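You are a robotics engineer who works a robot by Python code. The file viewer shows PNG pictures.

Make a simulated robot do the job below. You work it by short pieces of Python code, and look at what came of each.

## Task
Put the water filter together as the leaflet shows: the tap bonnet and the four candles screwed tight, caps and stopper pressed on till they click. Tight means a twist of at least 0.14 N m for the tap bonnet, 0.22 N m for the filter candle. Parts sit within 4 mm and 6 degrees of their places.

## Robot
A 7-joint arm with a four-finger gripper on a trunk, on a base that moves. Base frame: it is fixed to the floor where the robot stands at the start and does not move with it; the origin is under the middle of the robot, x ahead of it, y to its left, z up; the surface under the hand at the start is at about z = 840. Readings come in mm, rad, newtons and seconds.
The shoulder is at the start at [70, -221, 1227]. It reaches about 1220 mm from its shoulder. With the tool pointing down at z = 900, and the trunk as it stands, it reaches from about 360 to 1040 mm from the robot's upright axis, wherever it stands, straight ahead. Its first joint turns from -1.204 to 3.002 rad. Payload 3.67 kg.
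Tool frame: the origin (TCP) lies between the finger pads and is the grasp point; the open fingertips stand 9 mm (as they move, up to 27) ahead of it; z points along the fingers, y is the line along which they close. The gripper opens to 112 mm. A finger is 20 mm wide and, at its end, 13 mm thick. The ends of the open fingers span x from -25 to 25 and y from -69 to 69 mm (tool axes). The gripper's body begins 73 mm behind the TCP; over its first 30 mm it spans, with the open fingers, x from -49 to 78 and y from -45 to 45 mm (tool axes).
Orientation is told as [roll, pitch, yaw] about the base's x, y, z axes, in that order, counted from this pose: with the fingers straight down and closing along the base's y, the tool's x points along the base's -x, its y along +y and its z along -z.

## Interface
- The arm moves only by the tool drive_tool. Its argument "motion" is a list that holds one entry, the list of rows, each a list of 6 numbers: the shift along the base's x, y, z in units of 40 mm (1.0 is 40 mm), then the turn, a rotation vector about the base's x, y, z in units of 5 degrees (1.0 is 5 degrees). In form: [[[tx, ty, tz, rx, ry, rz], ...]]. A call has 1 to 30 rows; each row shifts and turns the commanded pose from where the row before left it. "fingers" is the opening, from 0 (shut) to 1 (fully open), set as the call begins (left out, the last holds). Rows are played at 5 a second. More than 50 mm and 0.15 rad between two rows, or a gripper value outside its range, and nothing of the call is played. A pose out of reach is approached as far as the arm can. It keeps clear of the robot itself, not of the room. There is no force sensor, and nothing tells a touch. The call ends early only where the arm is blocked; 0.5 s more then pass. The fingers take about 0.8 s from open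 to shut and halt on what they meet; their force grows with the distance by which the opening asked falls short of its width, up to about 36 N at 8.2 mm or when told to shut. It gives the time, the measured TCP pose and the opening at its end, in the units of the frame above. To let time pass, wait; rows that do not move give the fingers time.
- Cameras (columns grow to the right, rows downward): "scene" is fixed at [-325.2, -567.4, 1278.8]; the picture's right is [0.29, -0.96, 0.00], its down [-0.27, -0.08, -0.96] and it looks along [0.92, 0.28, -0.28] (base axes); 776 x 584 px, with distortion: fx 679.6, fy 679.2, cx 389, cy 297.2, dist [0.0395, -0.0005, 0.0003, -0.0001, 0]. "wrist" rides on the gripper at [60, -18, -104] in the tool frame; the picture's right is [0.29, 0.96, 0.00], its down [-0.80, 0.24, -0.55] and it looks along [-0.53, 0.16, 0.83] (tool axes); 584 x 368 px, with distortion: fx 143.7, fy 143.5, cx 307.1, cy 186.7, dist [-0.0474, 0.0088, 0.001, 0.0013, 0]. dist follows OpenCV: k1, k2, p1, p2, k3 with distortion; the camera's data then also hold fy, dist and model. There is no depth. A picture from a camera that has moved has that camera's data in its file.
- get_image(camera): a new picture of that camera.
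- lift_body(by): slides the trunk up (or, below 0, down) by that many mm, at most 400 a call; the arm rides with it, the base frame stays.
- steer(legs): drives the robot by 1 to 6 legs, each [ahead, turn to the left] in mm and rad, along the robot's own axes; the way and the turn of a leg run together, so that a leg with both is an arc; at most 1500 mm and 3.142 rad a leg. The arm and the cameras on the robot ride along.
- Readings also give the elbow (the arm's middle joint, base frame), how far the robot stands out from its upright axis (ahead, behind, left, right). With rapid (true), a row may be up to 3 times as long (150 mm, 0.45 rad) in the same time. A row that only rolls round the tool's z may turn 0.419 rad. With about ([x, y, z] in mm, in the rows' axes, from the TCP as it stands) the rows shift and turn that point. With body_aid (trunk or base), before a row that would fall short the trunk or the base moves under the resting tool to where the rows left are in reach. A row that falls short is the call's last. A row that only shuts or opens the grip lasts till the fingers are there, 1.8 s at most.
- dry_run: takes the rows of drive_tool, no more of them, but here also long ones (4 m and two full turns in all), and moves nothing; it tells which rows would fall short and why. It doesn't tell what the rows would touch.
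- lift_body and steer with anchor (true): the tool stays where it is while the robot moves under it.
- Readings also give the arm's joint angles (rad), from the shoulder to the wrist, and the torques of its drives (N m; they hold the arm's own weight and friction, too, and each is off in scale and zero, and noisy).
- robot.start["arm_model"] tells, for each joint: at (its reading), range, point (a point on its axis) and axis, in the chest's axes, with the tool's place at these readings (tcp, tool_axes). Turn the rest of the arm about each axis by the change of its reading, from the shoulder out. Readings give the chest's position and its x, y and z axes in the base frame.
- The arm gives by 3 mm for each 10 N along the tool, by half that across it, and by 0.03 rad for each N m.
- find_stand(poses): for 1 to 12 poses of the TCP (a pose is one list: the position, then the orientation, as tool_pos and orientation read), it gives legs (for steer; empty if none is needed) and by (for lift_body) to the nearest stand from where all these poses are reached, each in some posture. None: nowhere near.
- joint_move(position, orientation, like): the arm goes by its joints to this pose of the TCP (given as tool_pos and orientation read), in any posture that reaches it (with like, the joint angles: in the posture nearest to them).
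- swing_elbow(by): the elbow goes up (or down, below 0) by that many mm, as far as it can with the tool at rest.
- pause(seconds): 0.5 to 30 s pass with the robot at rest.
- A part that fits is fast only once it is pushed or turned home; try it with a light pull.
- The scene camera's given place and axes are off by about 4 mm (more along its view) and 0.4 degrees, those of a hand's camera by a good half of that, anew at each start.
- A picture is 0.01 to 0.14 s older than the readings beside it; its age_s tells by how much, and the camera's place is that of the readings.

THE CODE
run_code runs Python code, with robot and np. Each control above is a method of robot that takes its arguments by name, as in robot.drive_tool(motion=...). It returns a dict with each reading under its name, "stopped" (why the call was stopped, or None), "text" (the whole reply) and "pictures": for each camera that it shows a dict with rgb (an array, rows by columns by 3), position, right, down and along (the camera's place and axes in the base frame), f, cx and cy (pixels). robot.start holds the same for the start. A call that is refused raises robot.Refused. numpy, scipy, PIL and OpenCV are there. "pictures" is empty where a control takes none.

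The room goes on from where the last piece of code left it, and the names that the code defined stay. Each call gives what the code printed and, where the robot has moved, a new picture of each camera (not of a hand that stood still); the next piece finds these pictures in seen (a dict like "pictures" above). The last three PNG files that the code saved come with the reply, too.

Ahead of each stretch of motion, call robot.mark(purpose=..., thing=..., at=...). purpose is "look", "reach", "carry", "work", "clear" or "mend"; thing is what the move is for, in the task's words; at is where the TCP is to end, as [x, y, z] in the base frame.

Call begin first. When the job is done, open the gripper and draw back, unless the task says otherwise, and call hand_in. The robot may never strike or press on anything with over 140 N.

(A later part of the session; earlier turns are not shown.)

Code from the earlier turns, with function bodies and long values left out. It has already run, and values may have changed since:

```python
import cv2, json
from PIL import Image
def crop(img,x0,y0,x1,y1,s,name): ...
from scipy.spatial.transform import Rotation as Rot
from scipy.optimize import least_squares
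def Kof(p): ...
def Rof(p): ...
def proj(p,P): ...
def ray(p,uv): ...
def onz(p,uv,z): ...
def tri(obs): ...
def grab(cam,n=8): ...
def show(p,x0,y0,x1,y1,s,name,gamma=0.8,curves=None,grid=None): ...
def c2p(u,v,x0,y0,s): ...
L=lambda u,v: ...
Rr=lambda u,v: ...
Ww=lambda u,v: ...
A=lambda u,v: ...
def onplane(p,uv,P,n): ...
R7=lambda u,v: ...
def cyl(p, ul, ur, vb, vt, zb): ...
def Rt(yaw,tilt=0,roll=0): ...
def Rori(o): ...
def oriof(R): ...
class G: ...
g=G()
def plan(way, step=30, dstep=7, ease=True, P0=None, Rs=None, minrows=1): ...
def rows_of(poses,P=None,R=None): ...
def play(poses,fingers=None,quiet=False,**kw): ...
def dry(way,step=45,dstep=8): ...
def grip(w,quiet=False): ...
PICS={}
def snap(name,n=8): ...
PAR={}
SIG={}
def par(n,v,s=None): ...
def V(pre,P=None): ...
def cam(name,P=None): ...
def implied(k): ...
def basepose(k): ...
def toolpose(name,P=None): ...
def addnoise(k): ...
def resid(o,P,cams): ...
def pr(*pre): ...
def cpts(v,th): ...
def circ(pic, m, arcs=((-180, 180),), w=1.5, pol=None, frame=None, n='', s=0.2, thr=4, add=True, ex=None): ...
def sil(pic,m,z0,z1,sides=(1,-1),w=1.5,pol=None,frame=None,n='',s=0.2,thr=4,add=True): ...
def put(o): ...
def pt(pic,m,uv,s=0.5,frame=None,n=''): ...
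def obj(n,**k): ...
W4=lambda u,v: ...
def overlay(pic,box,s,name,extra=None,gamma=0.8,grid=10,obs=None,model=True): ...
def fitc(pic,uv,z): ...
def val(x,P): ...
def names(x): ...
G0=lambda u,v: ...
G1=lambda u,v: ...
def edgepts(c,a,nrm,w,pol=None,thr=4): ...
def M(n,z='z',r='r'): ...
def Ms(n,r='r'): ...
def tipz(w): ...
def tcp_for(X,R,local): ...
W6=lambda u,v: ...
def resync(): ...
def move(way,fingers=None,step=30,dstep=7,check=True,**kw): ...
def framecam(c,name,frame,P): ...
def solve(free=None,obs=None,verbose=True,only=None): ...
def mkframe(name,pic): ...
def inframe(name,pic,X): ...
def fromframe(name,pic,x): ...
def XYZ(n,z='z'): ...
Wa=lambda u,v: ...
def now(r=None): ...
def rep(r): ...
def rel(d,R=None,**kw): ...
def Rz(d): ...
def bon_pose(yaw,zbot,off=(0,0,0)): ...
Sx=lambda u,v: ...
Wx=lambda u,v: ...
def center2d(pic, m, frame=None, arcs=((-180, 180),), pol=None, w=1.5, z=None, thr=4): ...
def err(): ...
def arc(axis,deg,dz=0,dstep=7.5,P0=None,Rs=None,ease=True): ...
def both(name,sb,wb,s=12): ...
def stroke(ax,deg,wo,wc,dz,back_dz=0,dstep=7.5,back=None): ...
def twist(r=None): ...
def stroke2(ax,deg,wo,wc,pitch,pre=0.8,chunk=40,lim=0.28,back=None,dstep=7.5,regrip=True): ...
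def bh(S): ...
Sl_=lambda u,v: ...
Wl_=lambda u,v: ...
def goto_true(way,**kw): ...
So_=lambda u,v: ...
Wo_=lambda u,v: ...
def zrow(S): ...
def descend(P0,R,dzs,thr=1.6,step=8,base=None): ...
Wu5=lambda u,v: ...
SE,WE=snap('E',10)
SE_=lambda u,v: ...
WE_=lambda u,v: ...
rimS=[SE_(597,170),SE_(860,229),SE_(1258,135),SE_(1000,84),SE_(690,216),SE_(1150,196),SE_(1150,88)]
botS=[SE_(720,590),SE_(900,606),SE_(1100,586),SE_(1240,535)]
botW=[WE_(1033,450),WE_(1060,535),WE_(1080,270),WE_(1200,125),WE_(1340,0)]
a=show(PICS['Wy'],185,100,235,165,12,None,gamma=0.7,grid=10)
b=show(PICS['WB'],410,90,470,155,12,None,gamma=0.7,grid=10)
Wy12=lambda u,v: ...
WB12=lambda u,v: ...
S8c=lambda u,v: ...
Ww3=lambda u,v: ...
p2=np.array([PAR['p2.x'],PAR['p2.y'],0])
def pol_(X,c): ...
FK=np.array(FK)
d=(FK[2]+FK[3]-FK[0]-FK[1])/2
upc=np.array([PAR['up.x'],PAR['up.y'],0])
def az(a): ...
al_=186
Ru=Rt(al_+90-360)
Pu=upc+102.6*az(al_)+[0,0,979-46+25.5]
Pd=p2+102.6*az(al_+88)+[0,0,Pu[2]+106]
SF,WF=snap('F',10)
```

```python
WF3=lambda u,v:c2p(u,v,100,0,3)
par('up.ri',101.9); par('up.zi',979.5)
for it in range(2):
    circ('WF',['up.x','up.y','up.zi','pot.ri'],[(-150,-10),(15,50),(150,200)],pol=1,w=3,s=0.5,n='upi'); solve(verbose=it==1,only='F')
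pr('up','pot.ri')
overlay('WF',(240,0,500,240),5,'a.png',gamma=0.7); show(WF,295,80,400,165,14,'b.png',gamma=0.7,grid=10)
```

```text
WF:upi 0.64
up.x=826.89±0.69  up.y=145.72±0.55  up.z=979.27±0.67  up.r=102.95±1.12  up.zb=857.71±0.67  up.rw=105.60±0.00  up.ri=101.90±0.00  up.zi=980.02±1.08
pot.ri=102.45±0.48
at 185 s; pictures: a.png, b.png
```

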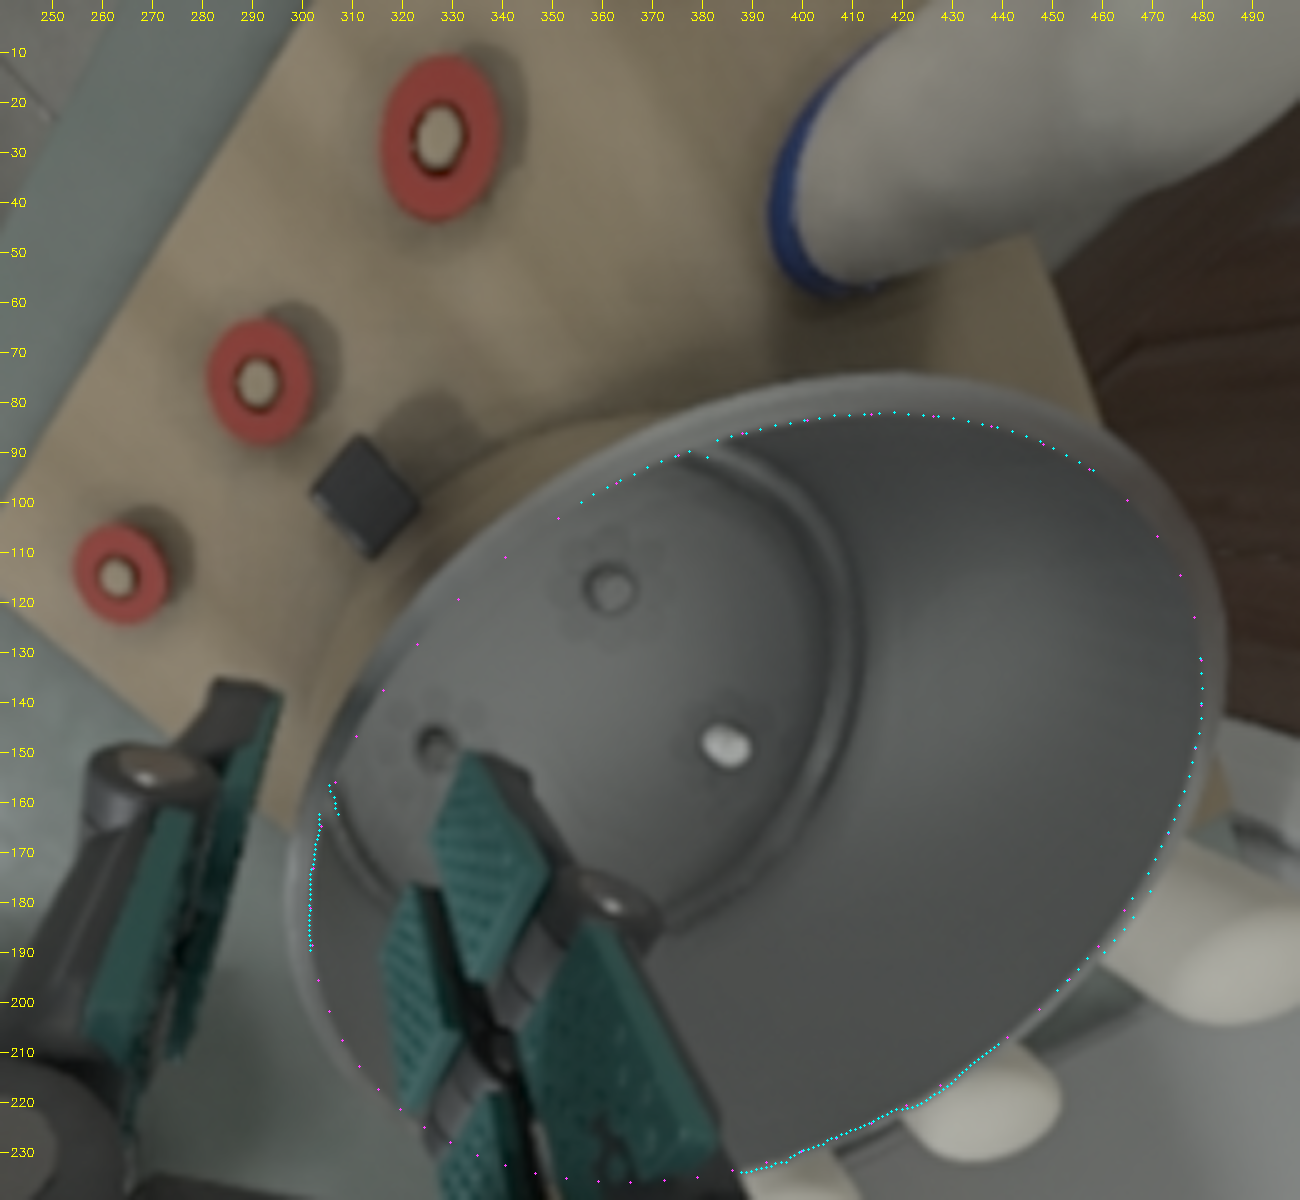

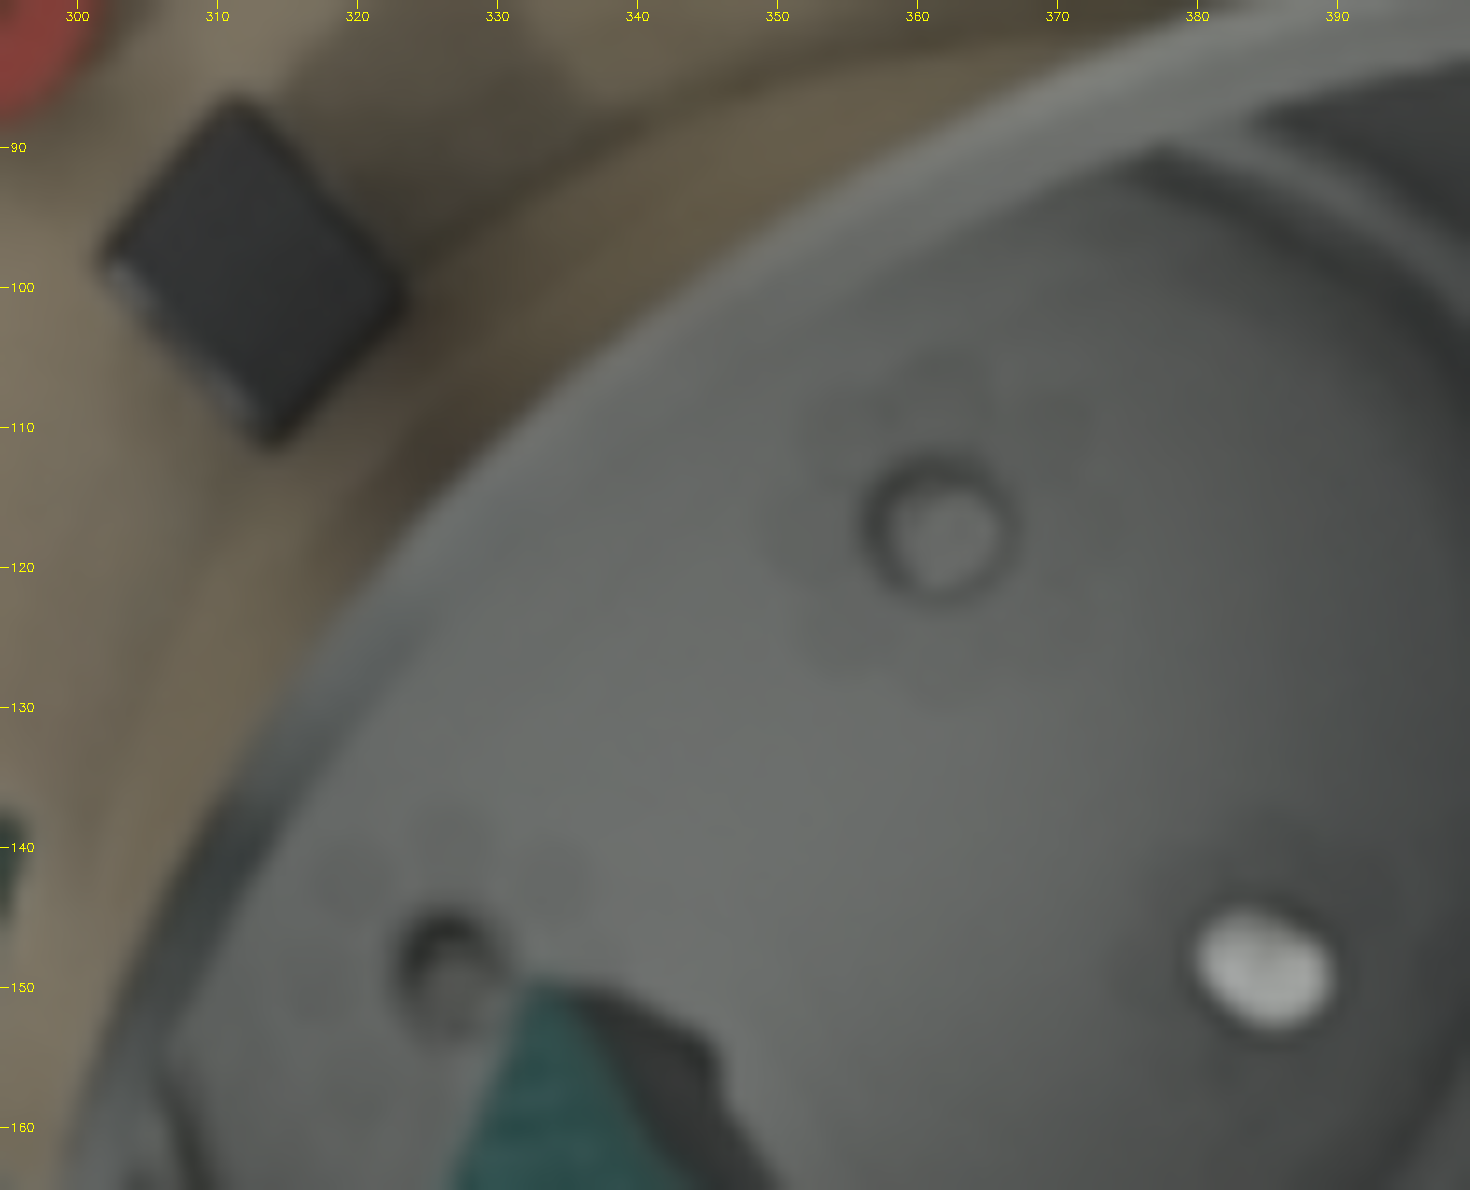

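```python
WF14=lambda u,v:c2p(u,v,295,80,14); upc=np.array([PAR['up.x'],PAR['up.y'],0])
for z in (870,872):
    X=onz(cam('WF'),[WF14(234,92),WF14(96,258),WF14(268,455),WF14(412,298)],z); print([pol_(x,upc) for x in X],pol_(X.mean(0),upc),np.linalg.norm(X[0]-X[1]),np.linalg.norm(X[2]-X[3]))
print(tri([(cam('WF'),WF14(96,258)),(cam('SE'),(160.2,317.6))]))
X=onz(cam('WF'),[WF14(945,535),WF14(1266,972),WF14(452,985)],864); print([pol_(x,upc) for x in X])
T,R=toolpose('WF'); Pu=upc+102.9*az(186)+[0,0,980-47+25.5]; print(Pu,Pu-T,T-g.P)
r=rel(Pu-T,step=22,fingers=28)
r=grip(0)
SG,WG=snap('G',8); addnoise('G')
robot.mark(purpose='carry',thing='upper chamber',at=[637,-306,1064])
r=rel([0,0,22],step=8)
SH,WH=snap('H',8); addnoise('H')
a=show(SG,140,190,290,340,5,None,grid=10,gamma=0.7); b=show(SH,140,190,290,340,5,None,grid=10,gamma=0.7); Image.fromarray(np.hstack([a,b])).save('a.png')
a=show(WG,260,0,584,260,2.7,None,grid=20,gamma=0.7); b=show(WH,260,0,584,260,2.7,None,grid=20,gamma=0.7); Image.fromarray(np.hstack([a,b])).save('b.png')
```

```text
[(135.0, 154.5, 870.0), (135.0, 163.6, 870.0), (107.4, 165.2, 870.0), (107.3, 153.3, 870.0)] (120.7, 159.2, 870.0) 21.488971132428908 22.33403329638593
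[(135.0, 154.5, 872.0), (135.0, 163.6, 872.0), (107.7, 165.2, 872.0), (107.5, 153.3, 872.0)] (120.8, 159.1, 872.0) 21.32138023430891 22.159851820887873
(array([698.2, 182.9, 875. ]), [1.33, 1.33])
[(57.1, 115.8, 864.0), (52.6, 26.2, 864.0), (58.2, -157.2, 864.0)]
[724.6 135.  958.5] [ -1.9  -1.3 -66.2] [1.3 1.8 1.4]
t 186.2 pos [723.9 133.6 960.2] err [0.6 0.5 3.1] rot err [0.04, -0.34, -0.34] open 28.0 stopped None
   q [2.049, -0.124, 0.592, 1.578, 2.353, 0.684, -0.611] tq [44.1, 6.88, 7.94, -7.22, -0.05, 0.32, 0.15] elbow [540.6, -139.7, 1537.9] chest z 1328.0
t 187.0 pos [724.  133.8 960.1] err [0.7 0.6 3. ] rot err [0.11, -0.29, -0.4] open 6.9 stopped None
   q [2.049, -0.124, 0.592, 1.578, 2.353, 0.684, -0.609] tq [43.78, 8.08, 7.89, -8.18, -0.08, 0.48, 0.13] elbow [539.7, -135.3, 1537.1] chest z 1327.9
t 188.4 pos [724.5 133.1 980.7] err [ 1.2 -0.1  1.6] rot err [-0.14, 0.32, 0.27] open 7.3 stopped None
   q [2.077, -0.11, 0.609, 1.587, 2.375, 0.719, -0.637] tq [47.75, 10.02, 9.94, -11.2, -0.32, 0.02, 0.02] elbow [533.6, -144.6, 1548.3] chest z 1325.6
at 188 s; pictures: scene, wrist, a.png, b.png
```

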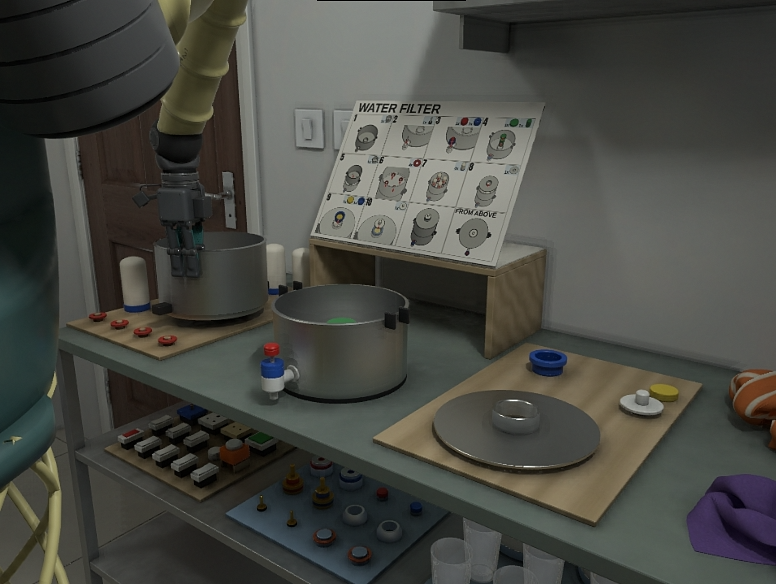

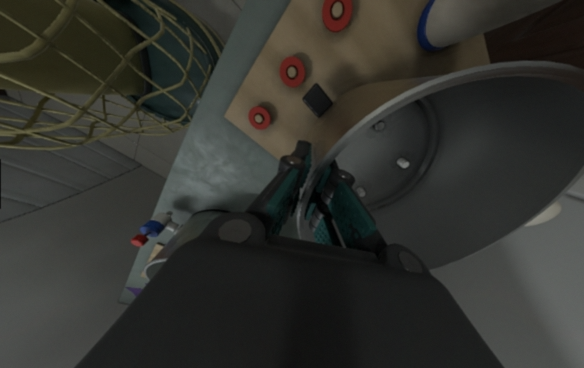

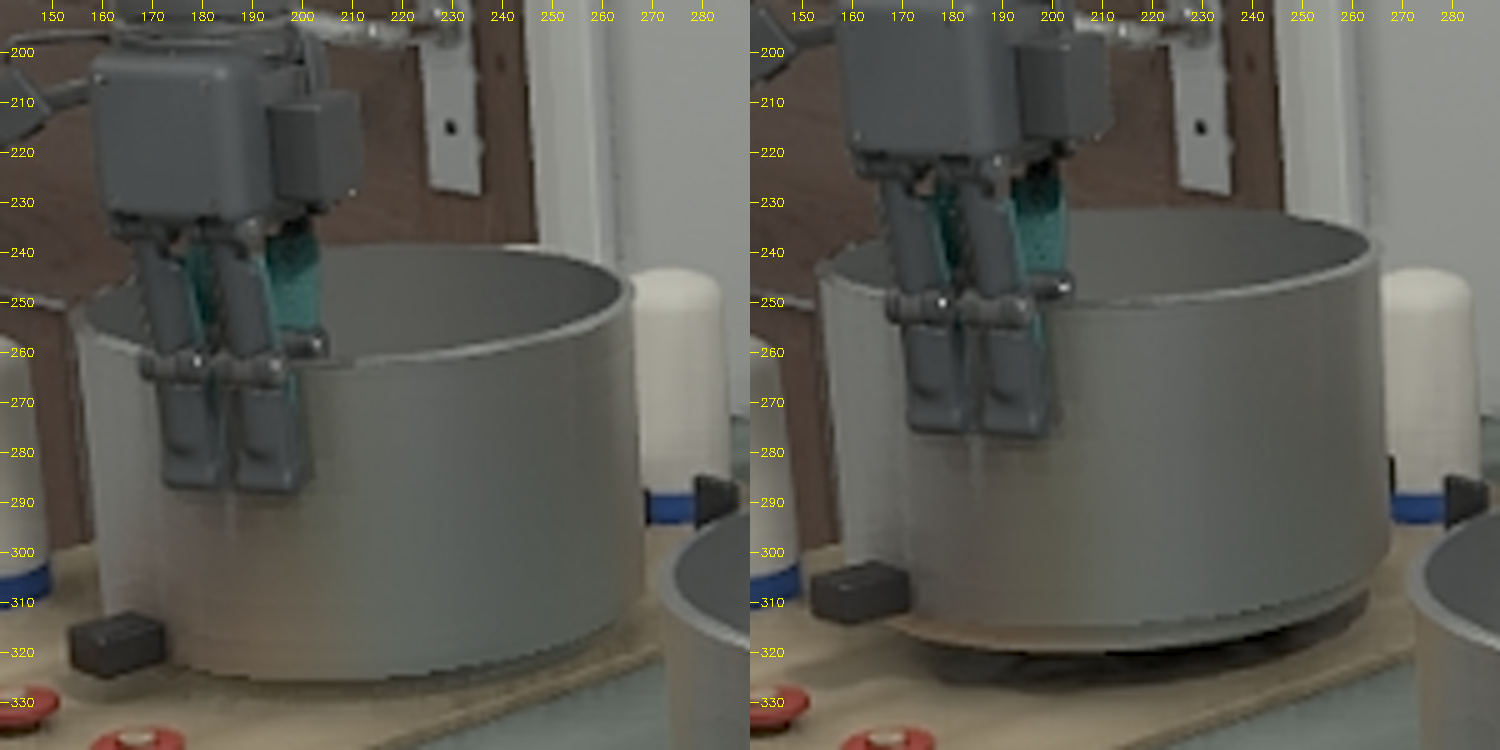

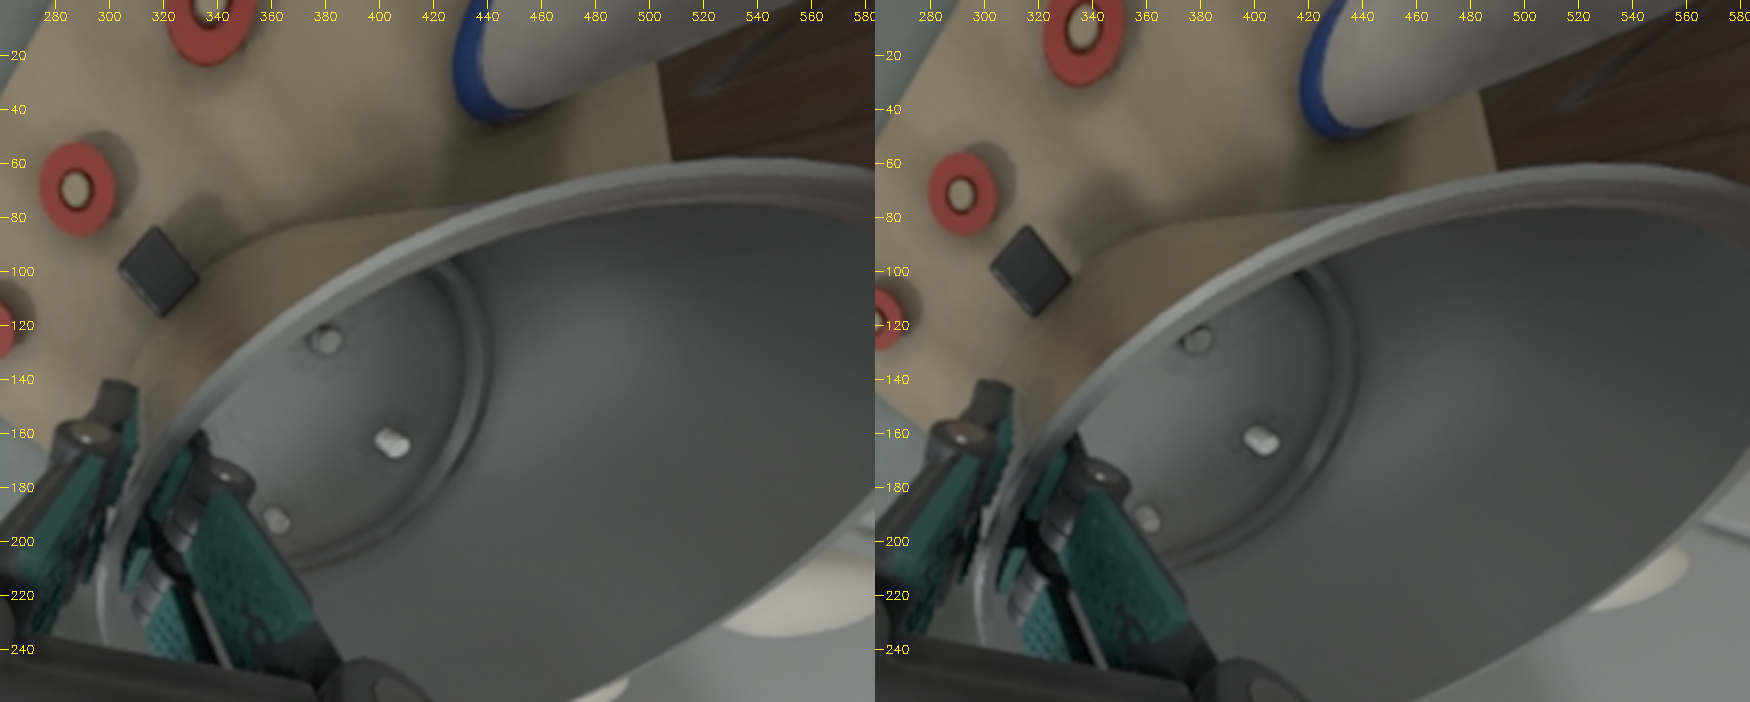

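```python
TG,RG=toolpose('WG'); O_up=np.array([PAR['up.x'],PAR['up.y'],PAR['up.zb']]); R_up=Rz(159.2)
o_t=RG.T@(O_up-TG); Rl=RG.T@R_up     # chamber frame in the tool
a=show(WG,295,75,425,205,8,None,grid=10,gamma=0.7); b=show(WH,295,75,425,205,8,None,grid=10,gamma=0.7)
gray=lambda W:cv2.GaussianBlur(W['rgb'].mean(2).astype(np.float32),(0,0),0.6)
def track(W1,W2,uv,h=7):
    t=cv2.getRectSubPix(gray(W1),(2*h+1,2*h+1),tuple(map(float,uv))); M_=np.array([[1,0,uv[0]-h],[0,1,uv[1]-h]],np.float32)
    cc,M_=cv2.findTransformECC(t,gray(W2),M_,cv2.MOTION_TRANSLATION,(3,60,1e-5),None,1); return np.array([M_[0,2]+h,M_[1,2]+h]),cc
ft=[((318.0,100.5),873,18),((380.8,125.9),864,7),((405.0,163.6),864,8),((362.0,192.3),864,6)]
FT=[(R_up.T@(onz(cam('WG'),[uv],z)[0]-O_up),uv,h) for uv,z,h in ft]; print([f[0] for f in FT])
def fit_up(pic,x0=None,scene=True):
    T,R=toolpose(pic); x=np.zeros(6) if x0 is None else x0.copy(); piv=np.array([0,0,0.])
    def pose(x): 
        dR=Rot.from_rotvec(np.radians(x[3:])).as_matrix(); return T+R@(dR@o_t+x[:3]),R@dR@Rl
    def lc(name,x):
        O,Q=pose(x); c=cam(name); d=dict(c); d['position']=Q.T@(c['position']-O)
        for k in('right','down','along'): d[k]=Q.T@c[k]
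        return d
    pts=[]
    for X,uv,h in FT:
        try:
            q,cc=track(WG,PICS[pic],uv,h)
            if cc>0.8: pts.append((X,q))
        except Exception as e_: pass
    def cres(c,v,uv):
        d=ray(c,uv); X=c['position']+d*((v[2]-c['position'][2])/d[:,2])[:,None]; th=np.arctan2(X[:,1],X[:,0]); a=proj(c,cpts(v,th)); b=proj(c,cpts(v,th+1e-3))-a; b/=np.linalg.norm(b,axis=1,keepdims=True); e=uv-a; return e[:,0]*b[:,1]-e[:,1]*b[:,0]
    def cedge(c,v,arcs,w,pol):
        a0=np.arctan2(c['position'][1],c['position'][0]); t=a0+np.radians(np.concatenate([np.linspace(l,h,25) for l,h in arcs])); a=proj(c,cpts(v,t)); nr=proj(c,cpts(v,t+1e-3))-a; nr=np.stack([nr[:,1],-nr[:,0]],1); nr/=np.linalg.norm(nr,axis=1,keepdims=True)
        nr*=np.sign(((proj(c,cpts([0,0,v[2],v[3]+.1],t))-a)*nr).sum(1))[:,None]; return edgepts(c,a,nr,w,pol,3)
    vi=[0,0,PAR['up.zi']-PAR['up.zb'],PAR['pot.ri']]; vb=[0,0,0,PAR['pot.rw']]; vr=[0,0,PAR['up.z']-PAR['up.zb'],104]
    for it in range(3):
        c=lc(pic,x); E=[(pic,vi,cedge(c,vi,[(-75,-25)],4,1),1.0),(pic,vi,cedge(c,vi,[(150,190)],5,1),1.5)]
        if scene:
            c=lc('S'+pic[1:],x); E+=[('S'+pic[1:],vb,cedge(c,vb,scene if isinstance(scene,list) else [(-25,60)],2,None),0.8),('S'+pic[1:],vr,cedge(c,vr,[(-80,-30)] if isinstance(scene,list) else [(20,80)],2,'ridge'),1.0)]
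        def f(x):
            c=lc(pic,x); r=[(proj(c,[X])[0]-q)/0.3 for X,q in pts]+[cres(lc(n,x),v,uv)/s for n,v,uv,s in E if len(uv)]
            return np.concatenate(r+[x[:3]/0.7,x[3:]/2])
        sol=least_squares(f,x,loss='soft_l1',x_scale=1.0,diff_step=None); x=sol.x
    O,Q=pose(x); print('n pts',len(pts),'x',np.round(x,2).tolist(),'rms',np.sqrt(np.mean(sol.fun**2)).round(2),'O',O,'axis',Q[:,2]*100,'lug az',round(np.degrees(np.arctan2(Q[1,0],Q[0,0])),2))
    return x,O,Q,lc
xG,_,_,_=fit_up('WG'); xH,O,Q,_=fit_up('WH')
```

```text
[array([120.2,  -1.2,  15.3]), array([ 38.9, -38.1,   6.3]), array([-36.8, -35.2,   6.3]), array([-33.7,  42.4,   6.3])]
n pts 4 x [0.05, -1.76, 0.45, -0.88, 0.24, -0.23] rms 0.82 O [826.6 146.6 858.9] axis [ -1.5  -0.6 100. ] lug az 159.43
n pts 3 x [0.02, -0.55, -0.21, 0.72, -0.23, -0.39] rms 0.66 O [824.3 145.9 876.1] axis [  2.3   1.  100. ] lug az 160.25
at 188 s; pictures: none, as the robot has not moved
```

```python
def Rx(d): return Rot.from_euler('x',d,degrees=True).as_matrix()
oh=Rx(1.6)@o_t+[0,1.0,-0.6]
e=err()
def up_pose(c,f,sag=0.6):
    R=Rt(-84+87.7*f)@Rx(-2.2); return np.array(c,float)-R@Rx(sag)@oh-e,R
c0=np.array([825.5,145.7,0]); c1=p2.copy()
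way=[up_pose(c0+[0,0,920],0),up_pose(c0+[-6,-8,985],0.03),up_pose(c0*.8+c1*.2+[-20,5,1015],0.22),up_pose(c0*.5+c1*.5+[-25,10,1020],0.55),up_pose(c0*.15+c1*.85+[-8,3,1015],0.9),up_pose(c1+[0,0,1008],1),up_pose(c1+[0,0,994],1)]
print(way[-1][0])
r=move(way,step=24,dstep=5)
SI,WI=snap('I',10); addnoise('I')
show(SI,255,150,435,345,6,'a.png',grid=10,gamma=0.7); show(WI,240,20,560,260,5,'b.png',grid=20,gamma=0.7)
```

```text
[ 633.7 -307.  1094.7]
t 194.8 pos [ 634.7 -305.4 1096.7] err [1.  1.6 2. ] rot err [0.17, 0.09, -0.03] open 7.3 stopped None
   q [2.381, 0.859, 0.506, 2.075, 1.904, 0.99, -2.367] tq [34.89, -14.65, 16.59, -5.26, 0.59, -0.2, 0.13] elbow [337.1, -605.3, 1559.1] chest z 1328.2
at 195 s; pictures: scene, wrist, a.png, b.png
```

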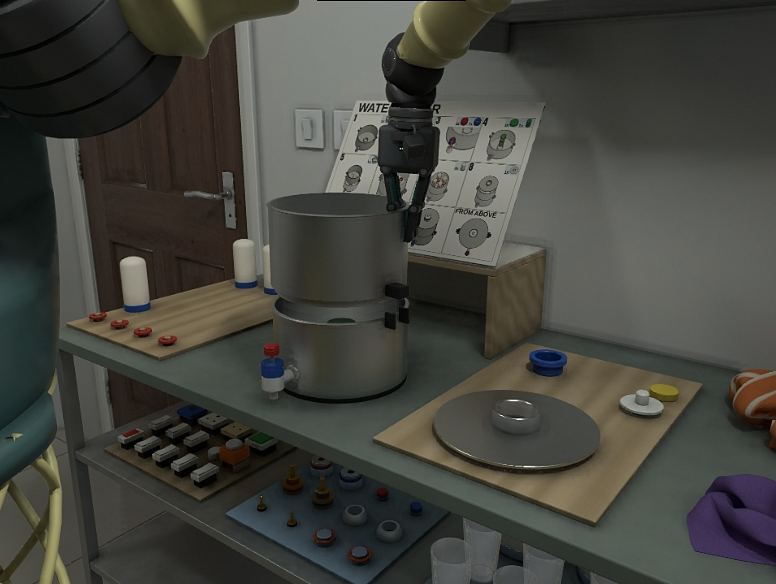

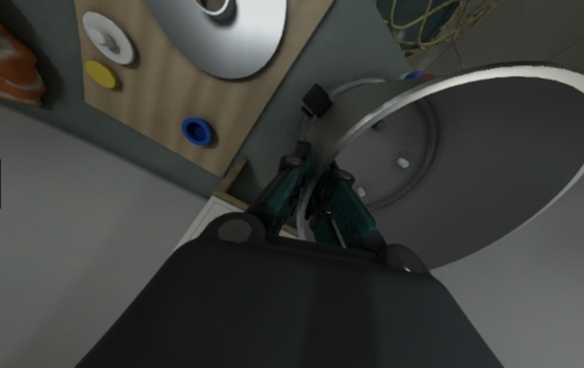

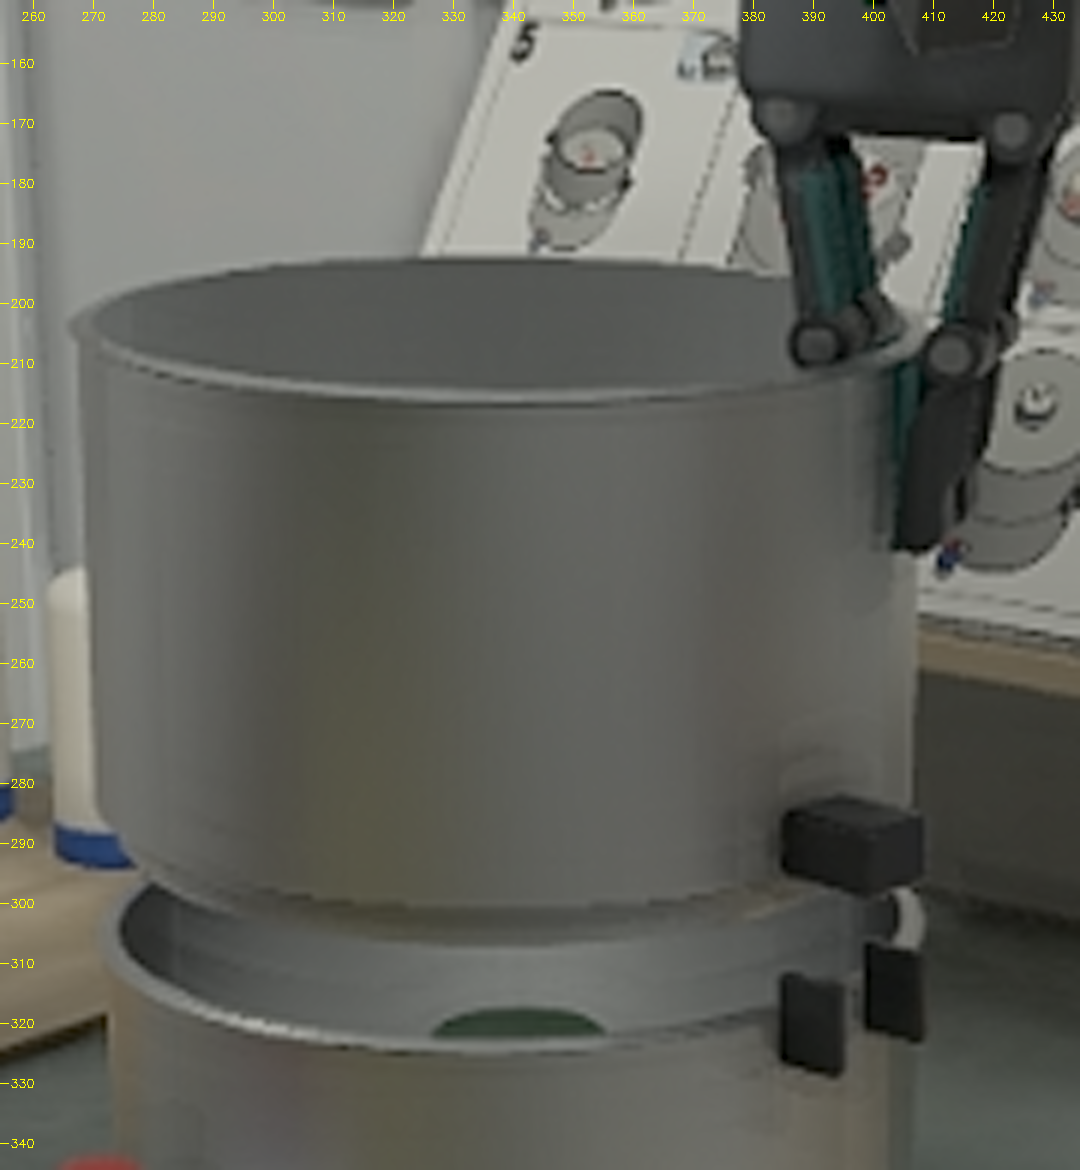

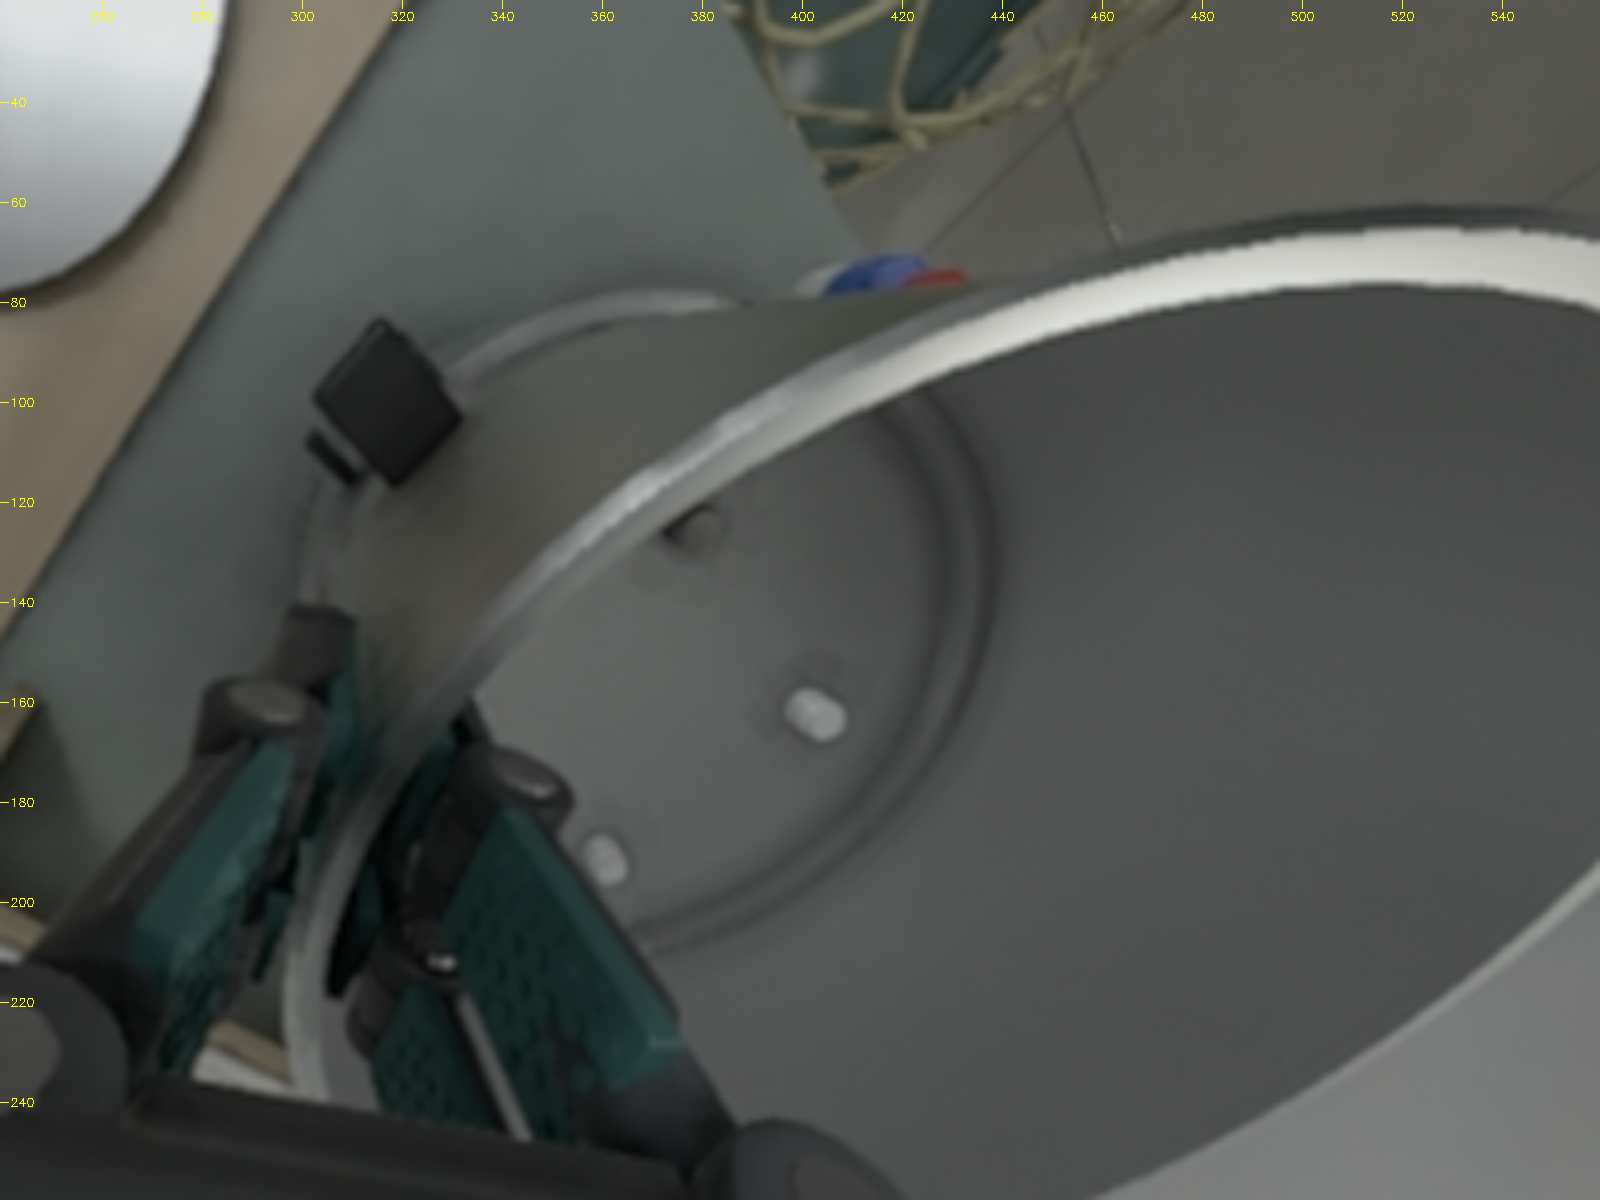

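```python
obj('ub',x=626.5,y=-201.5,z=997); obj('ut',x=626.5,y=-201.5,z=1118.5); par('ut.zi',1119); par('ub.rs',99); par('ub.zs',986.5); obj('um',x=626.5,y=-201.5)
SIG['um.x']=None
for it in range(3):
    circ('SI',['ub.x','ub.y','ub.z','pot.rw'],[(-50,25)],pol=-1,w=2,s=0.3,n='ub'); sil('SI',['ub.x','ub.y','pot.rw'],1000,1025,w=2,sides=(-1,),n='ubl',pol=1); sil('SI',['ub.x','ub.y','pot.rw'],1010,1030,w=2,sides=(1,),n='ubr',pol=-1)
    circ('WI',['ub.x','ub.y','ub.z','pot.rw'],[(-35,-14)],pol=None,w=2,s=0.5,n='ub'); 
    circ('SI',['ut.x','ut.y','ut.z','pot.r'],[(-70,40)],pol='ridge',w=2,s=0.3,n='ut'); sil('SI',['ut.x','ut.y','pot.rw'],1085,1112,w=2,sides=(-1,),n='utl',pol=1)
    circ('WI',['ut.x','ut.y','ut.zi','pot.ri'],[(-70,-15),(150,190)],pol=1,w=4,s=1.0,n='uti')
    circ('SI',['ub.x','ub.y','ub.zs','ub.rs'],[(-70,35)],pol=None,w=2,s=0.3,n='us')
    circ('WI',['p2.x','p2.y','pot.z','pot.r'],[(-45,-14)],pol='ridge',w=2,s=0.5,n='p2r')
    solve(verbose=it==2,only='I')
pr('ub','ut','p2'); print('tool err',toolpose('WI')[0]-g.P)
WI5=lambda u,v:c2p(u,v,240,20,5)
X=onz(cam('WI'),[WI5(380,319),WI5(311,397),WI5(392,488),WI5(464,417)],PAR['ub.z']+15); ubc=np.array([PAR['ub.x'],PAR['ub.y'],0]); print([pol_(x,ubc) for x in X],pol_(X.mean(0),ubc),pol_(X.mean(0),p2))
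print('fork plate',pol_(onz(cam('WI'),[WI5(331,458)],973)[0],p2))
overlay('SI',(255,180,435,345),7,'a.png',gamma=0.7); overlay('WI',(280,50,560,260),5,'b.png',gamma=0.7)
```

```text
SI:ub 0.45; SI:ubl 0.06; SI:ubr 0.37; WI:ub 1.09; SI:ut 0.57; SI:utl 0.14; WI:uti 1.09; SI:us 0.62; WI:p2r 1.22
ub.x=626.70±0.57  ub.y=-202.47±0.29  ub.z=997.03±0.45  ub.rs=95.31±1.62  ub.zs=983.98±0.76
ut.x=628.90±0.71  ut.y=-202.60±0.38  ut.z=1117.89±0.45  ut.zi=1120.83±0.95
p2.x=626.65±0.30  p2.y=-203.42±0.24
tool err [0.8 1.6 2. ]
[(131.8, -118.4, 1012.0), (132.2, -109.2, 1012.0), (105.5, -107.9, 1012.0), (104.7, -119.8, 1012.0)] (118.0, -113.8, 1012.0) (117.1, -113.9, 1012.0)
fork plate (116.4, -104.6, 973.0)
at 195 s; pictures: a.png, b.png
```

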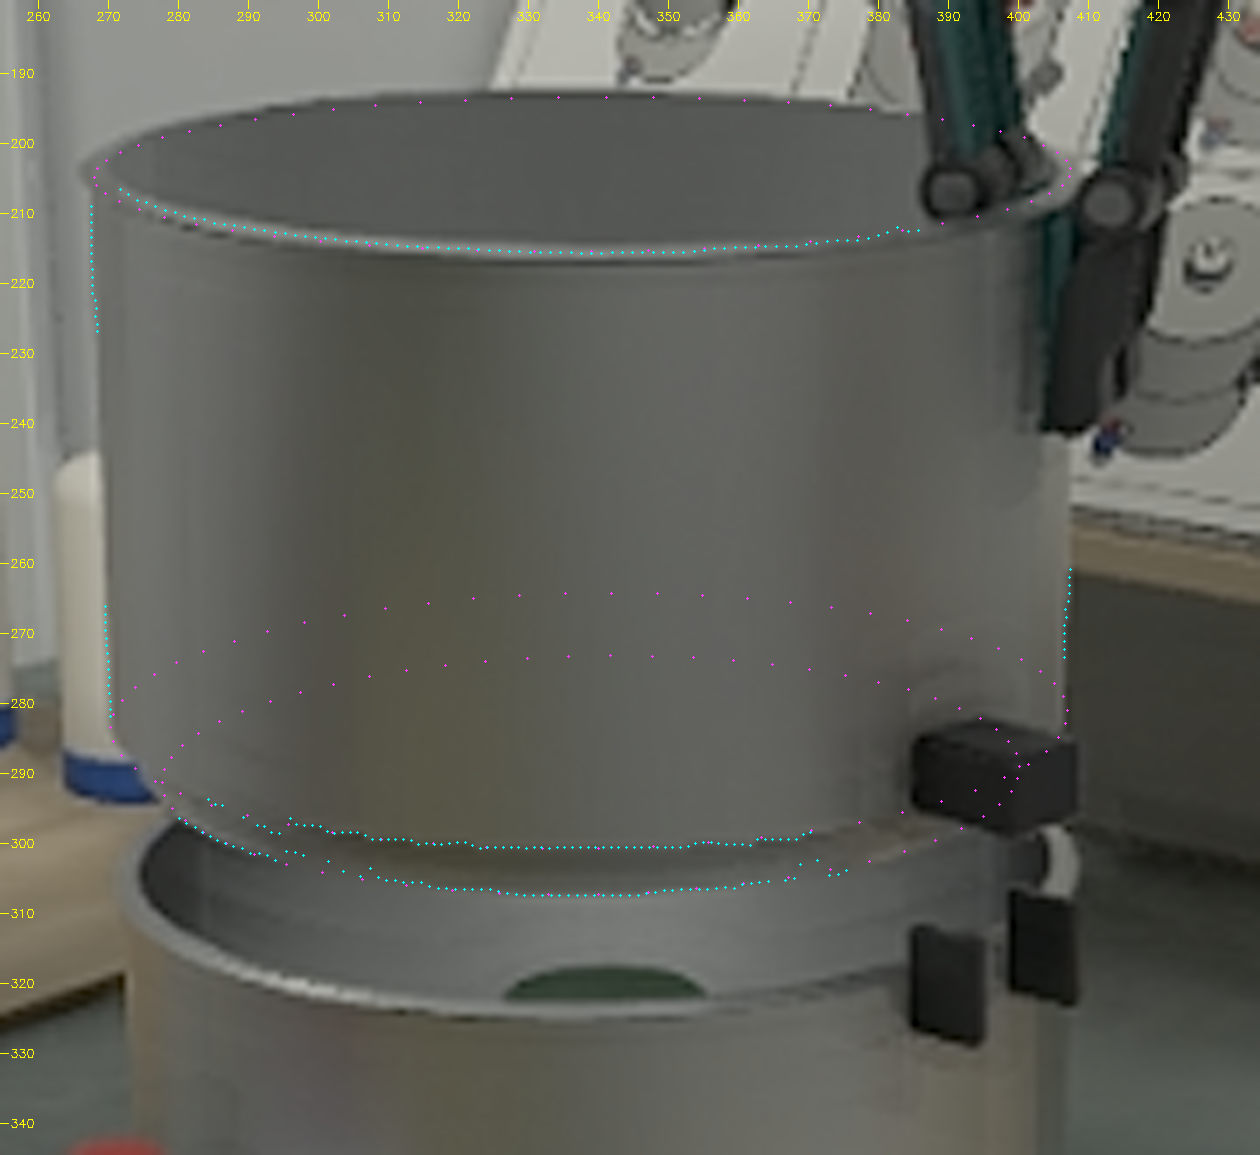

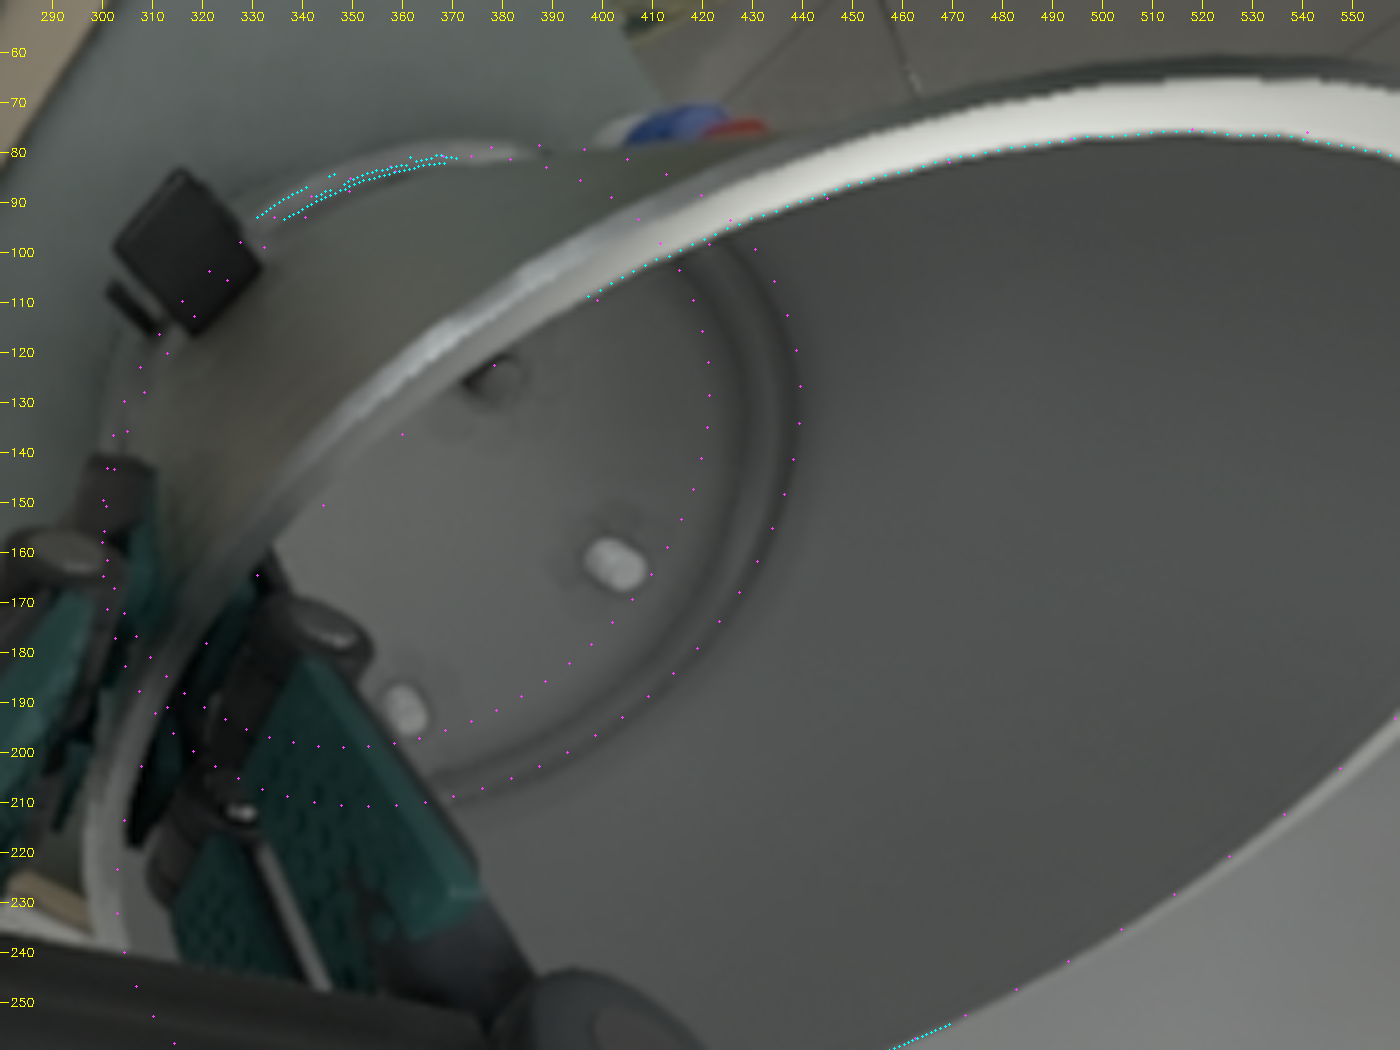

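```python
b0=err()[2]
axu=ubc-err()*[1,1,0]; Pn,Rn=arc(axu,1.4)[-1]; Pn=Pn+[-0.4,-1.0,0]
r=play([(Pn+[0,0,-5],Rn),(Pn+[0,0,-12],Rn),(Pn+[0,0,-18],Rn),(Pn+[0,0,-23],Rn),(Pn+[0,0,-27],Rn)])
if err()[2]-b0<2.5: gv=descend(Pn,Rn,(-33,-36.5),base=b0,thr=3,step=4)
SJ,WJ=snap('J',8); addnoise('J')
show(SJ,255,200,435,345,7,'a.png',grid=10,gamma=0.7); show(WJ,280,60,400,160,10,'b.png',grid=10,gamma=0.6)
```

```text
t 196.0 pos [ 635.8 -305.8 1069.5] err [0.  1.9 1.7] rot err [0.47, -0.1, -0.13] open 7.3 stopped None
   q [2.334, 0.857, 0.501, 2.07, 1.871, 0.953, -2.381] tq [34.61, -15.26, 18.16, -2.95, 0.53, 0.04, -0.15] elbow [346.4, -603.7, 1552.9] chest z 1328.2
-33 pos [ 635.4 -307.5 1066.3] err [-0.4  0.3  4.6] give 2.6 rot [1.53, -0.26, 0.08] tq [32.55, -14.7, 17.21, -2.53, 0.39, -0.62, 0.16] 7.0 None
-36.5 pos [ 635.1 -307.5 1065.9] err [-0.7  0.2  7.7] give 5.7 rot [1.52, -0.29, -0.02] tq [28.84, -16.38, 16.27, -1.52, 0.99, -0.51, 0.18] 7.0 None
at 197 s; pictures: scene, wrist, a.png, b.png
```

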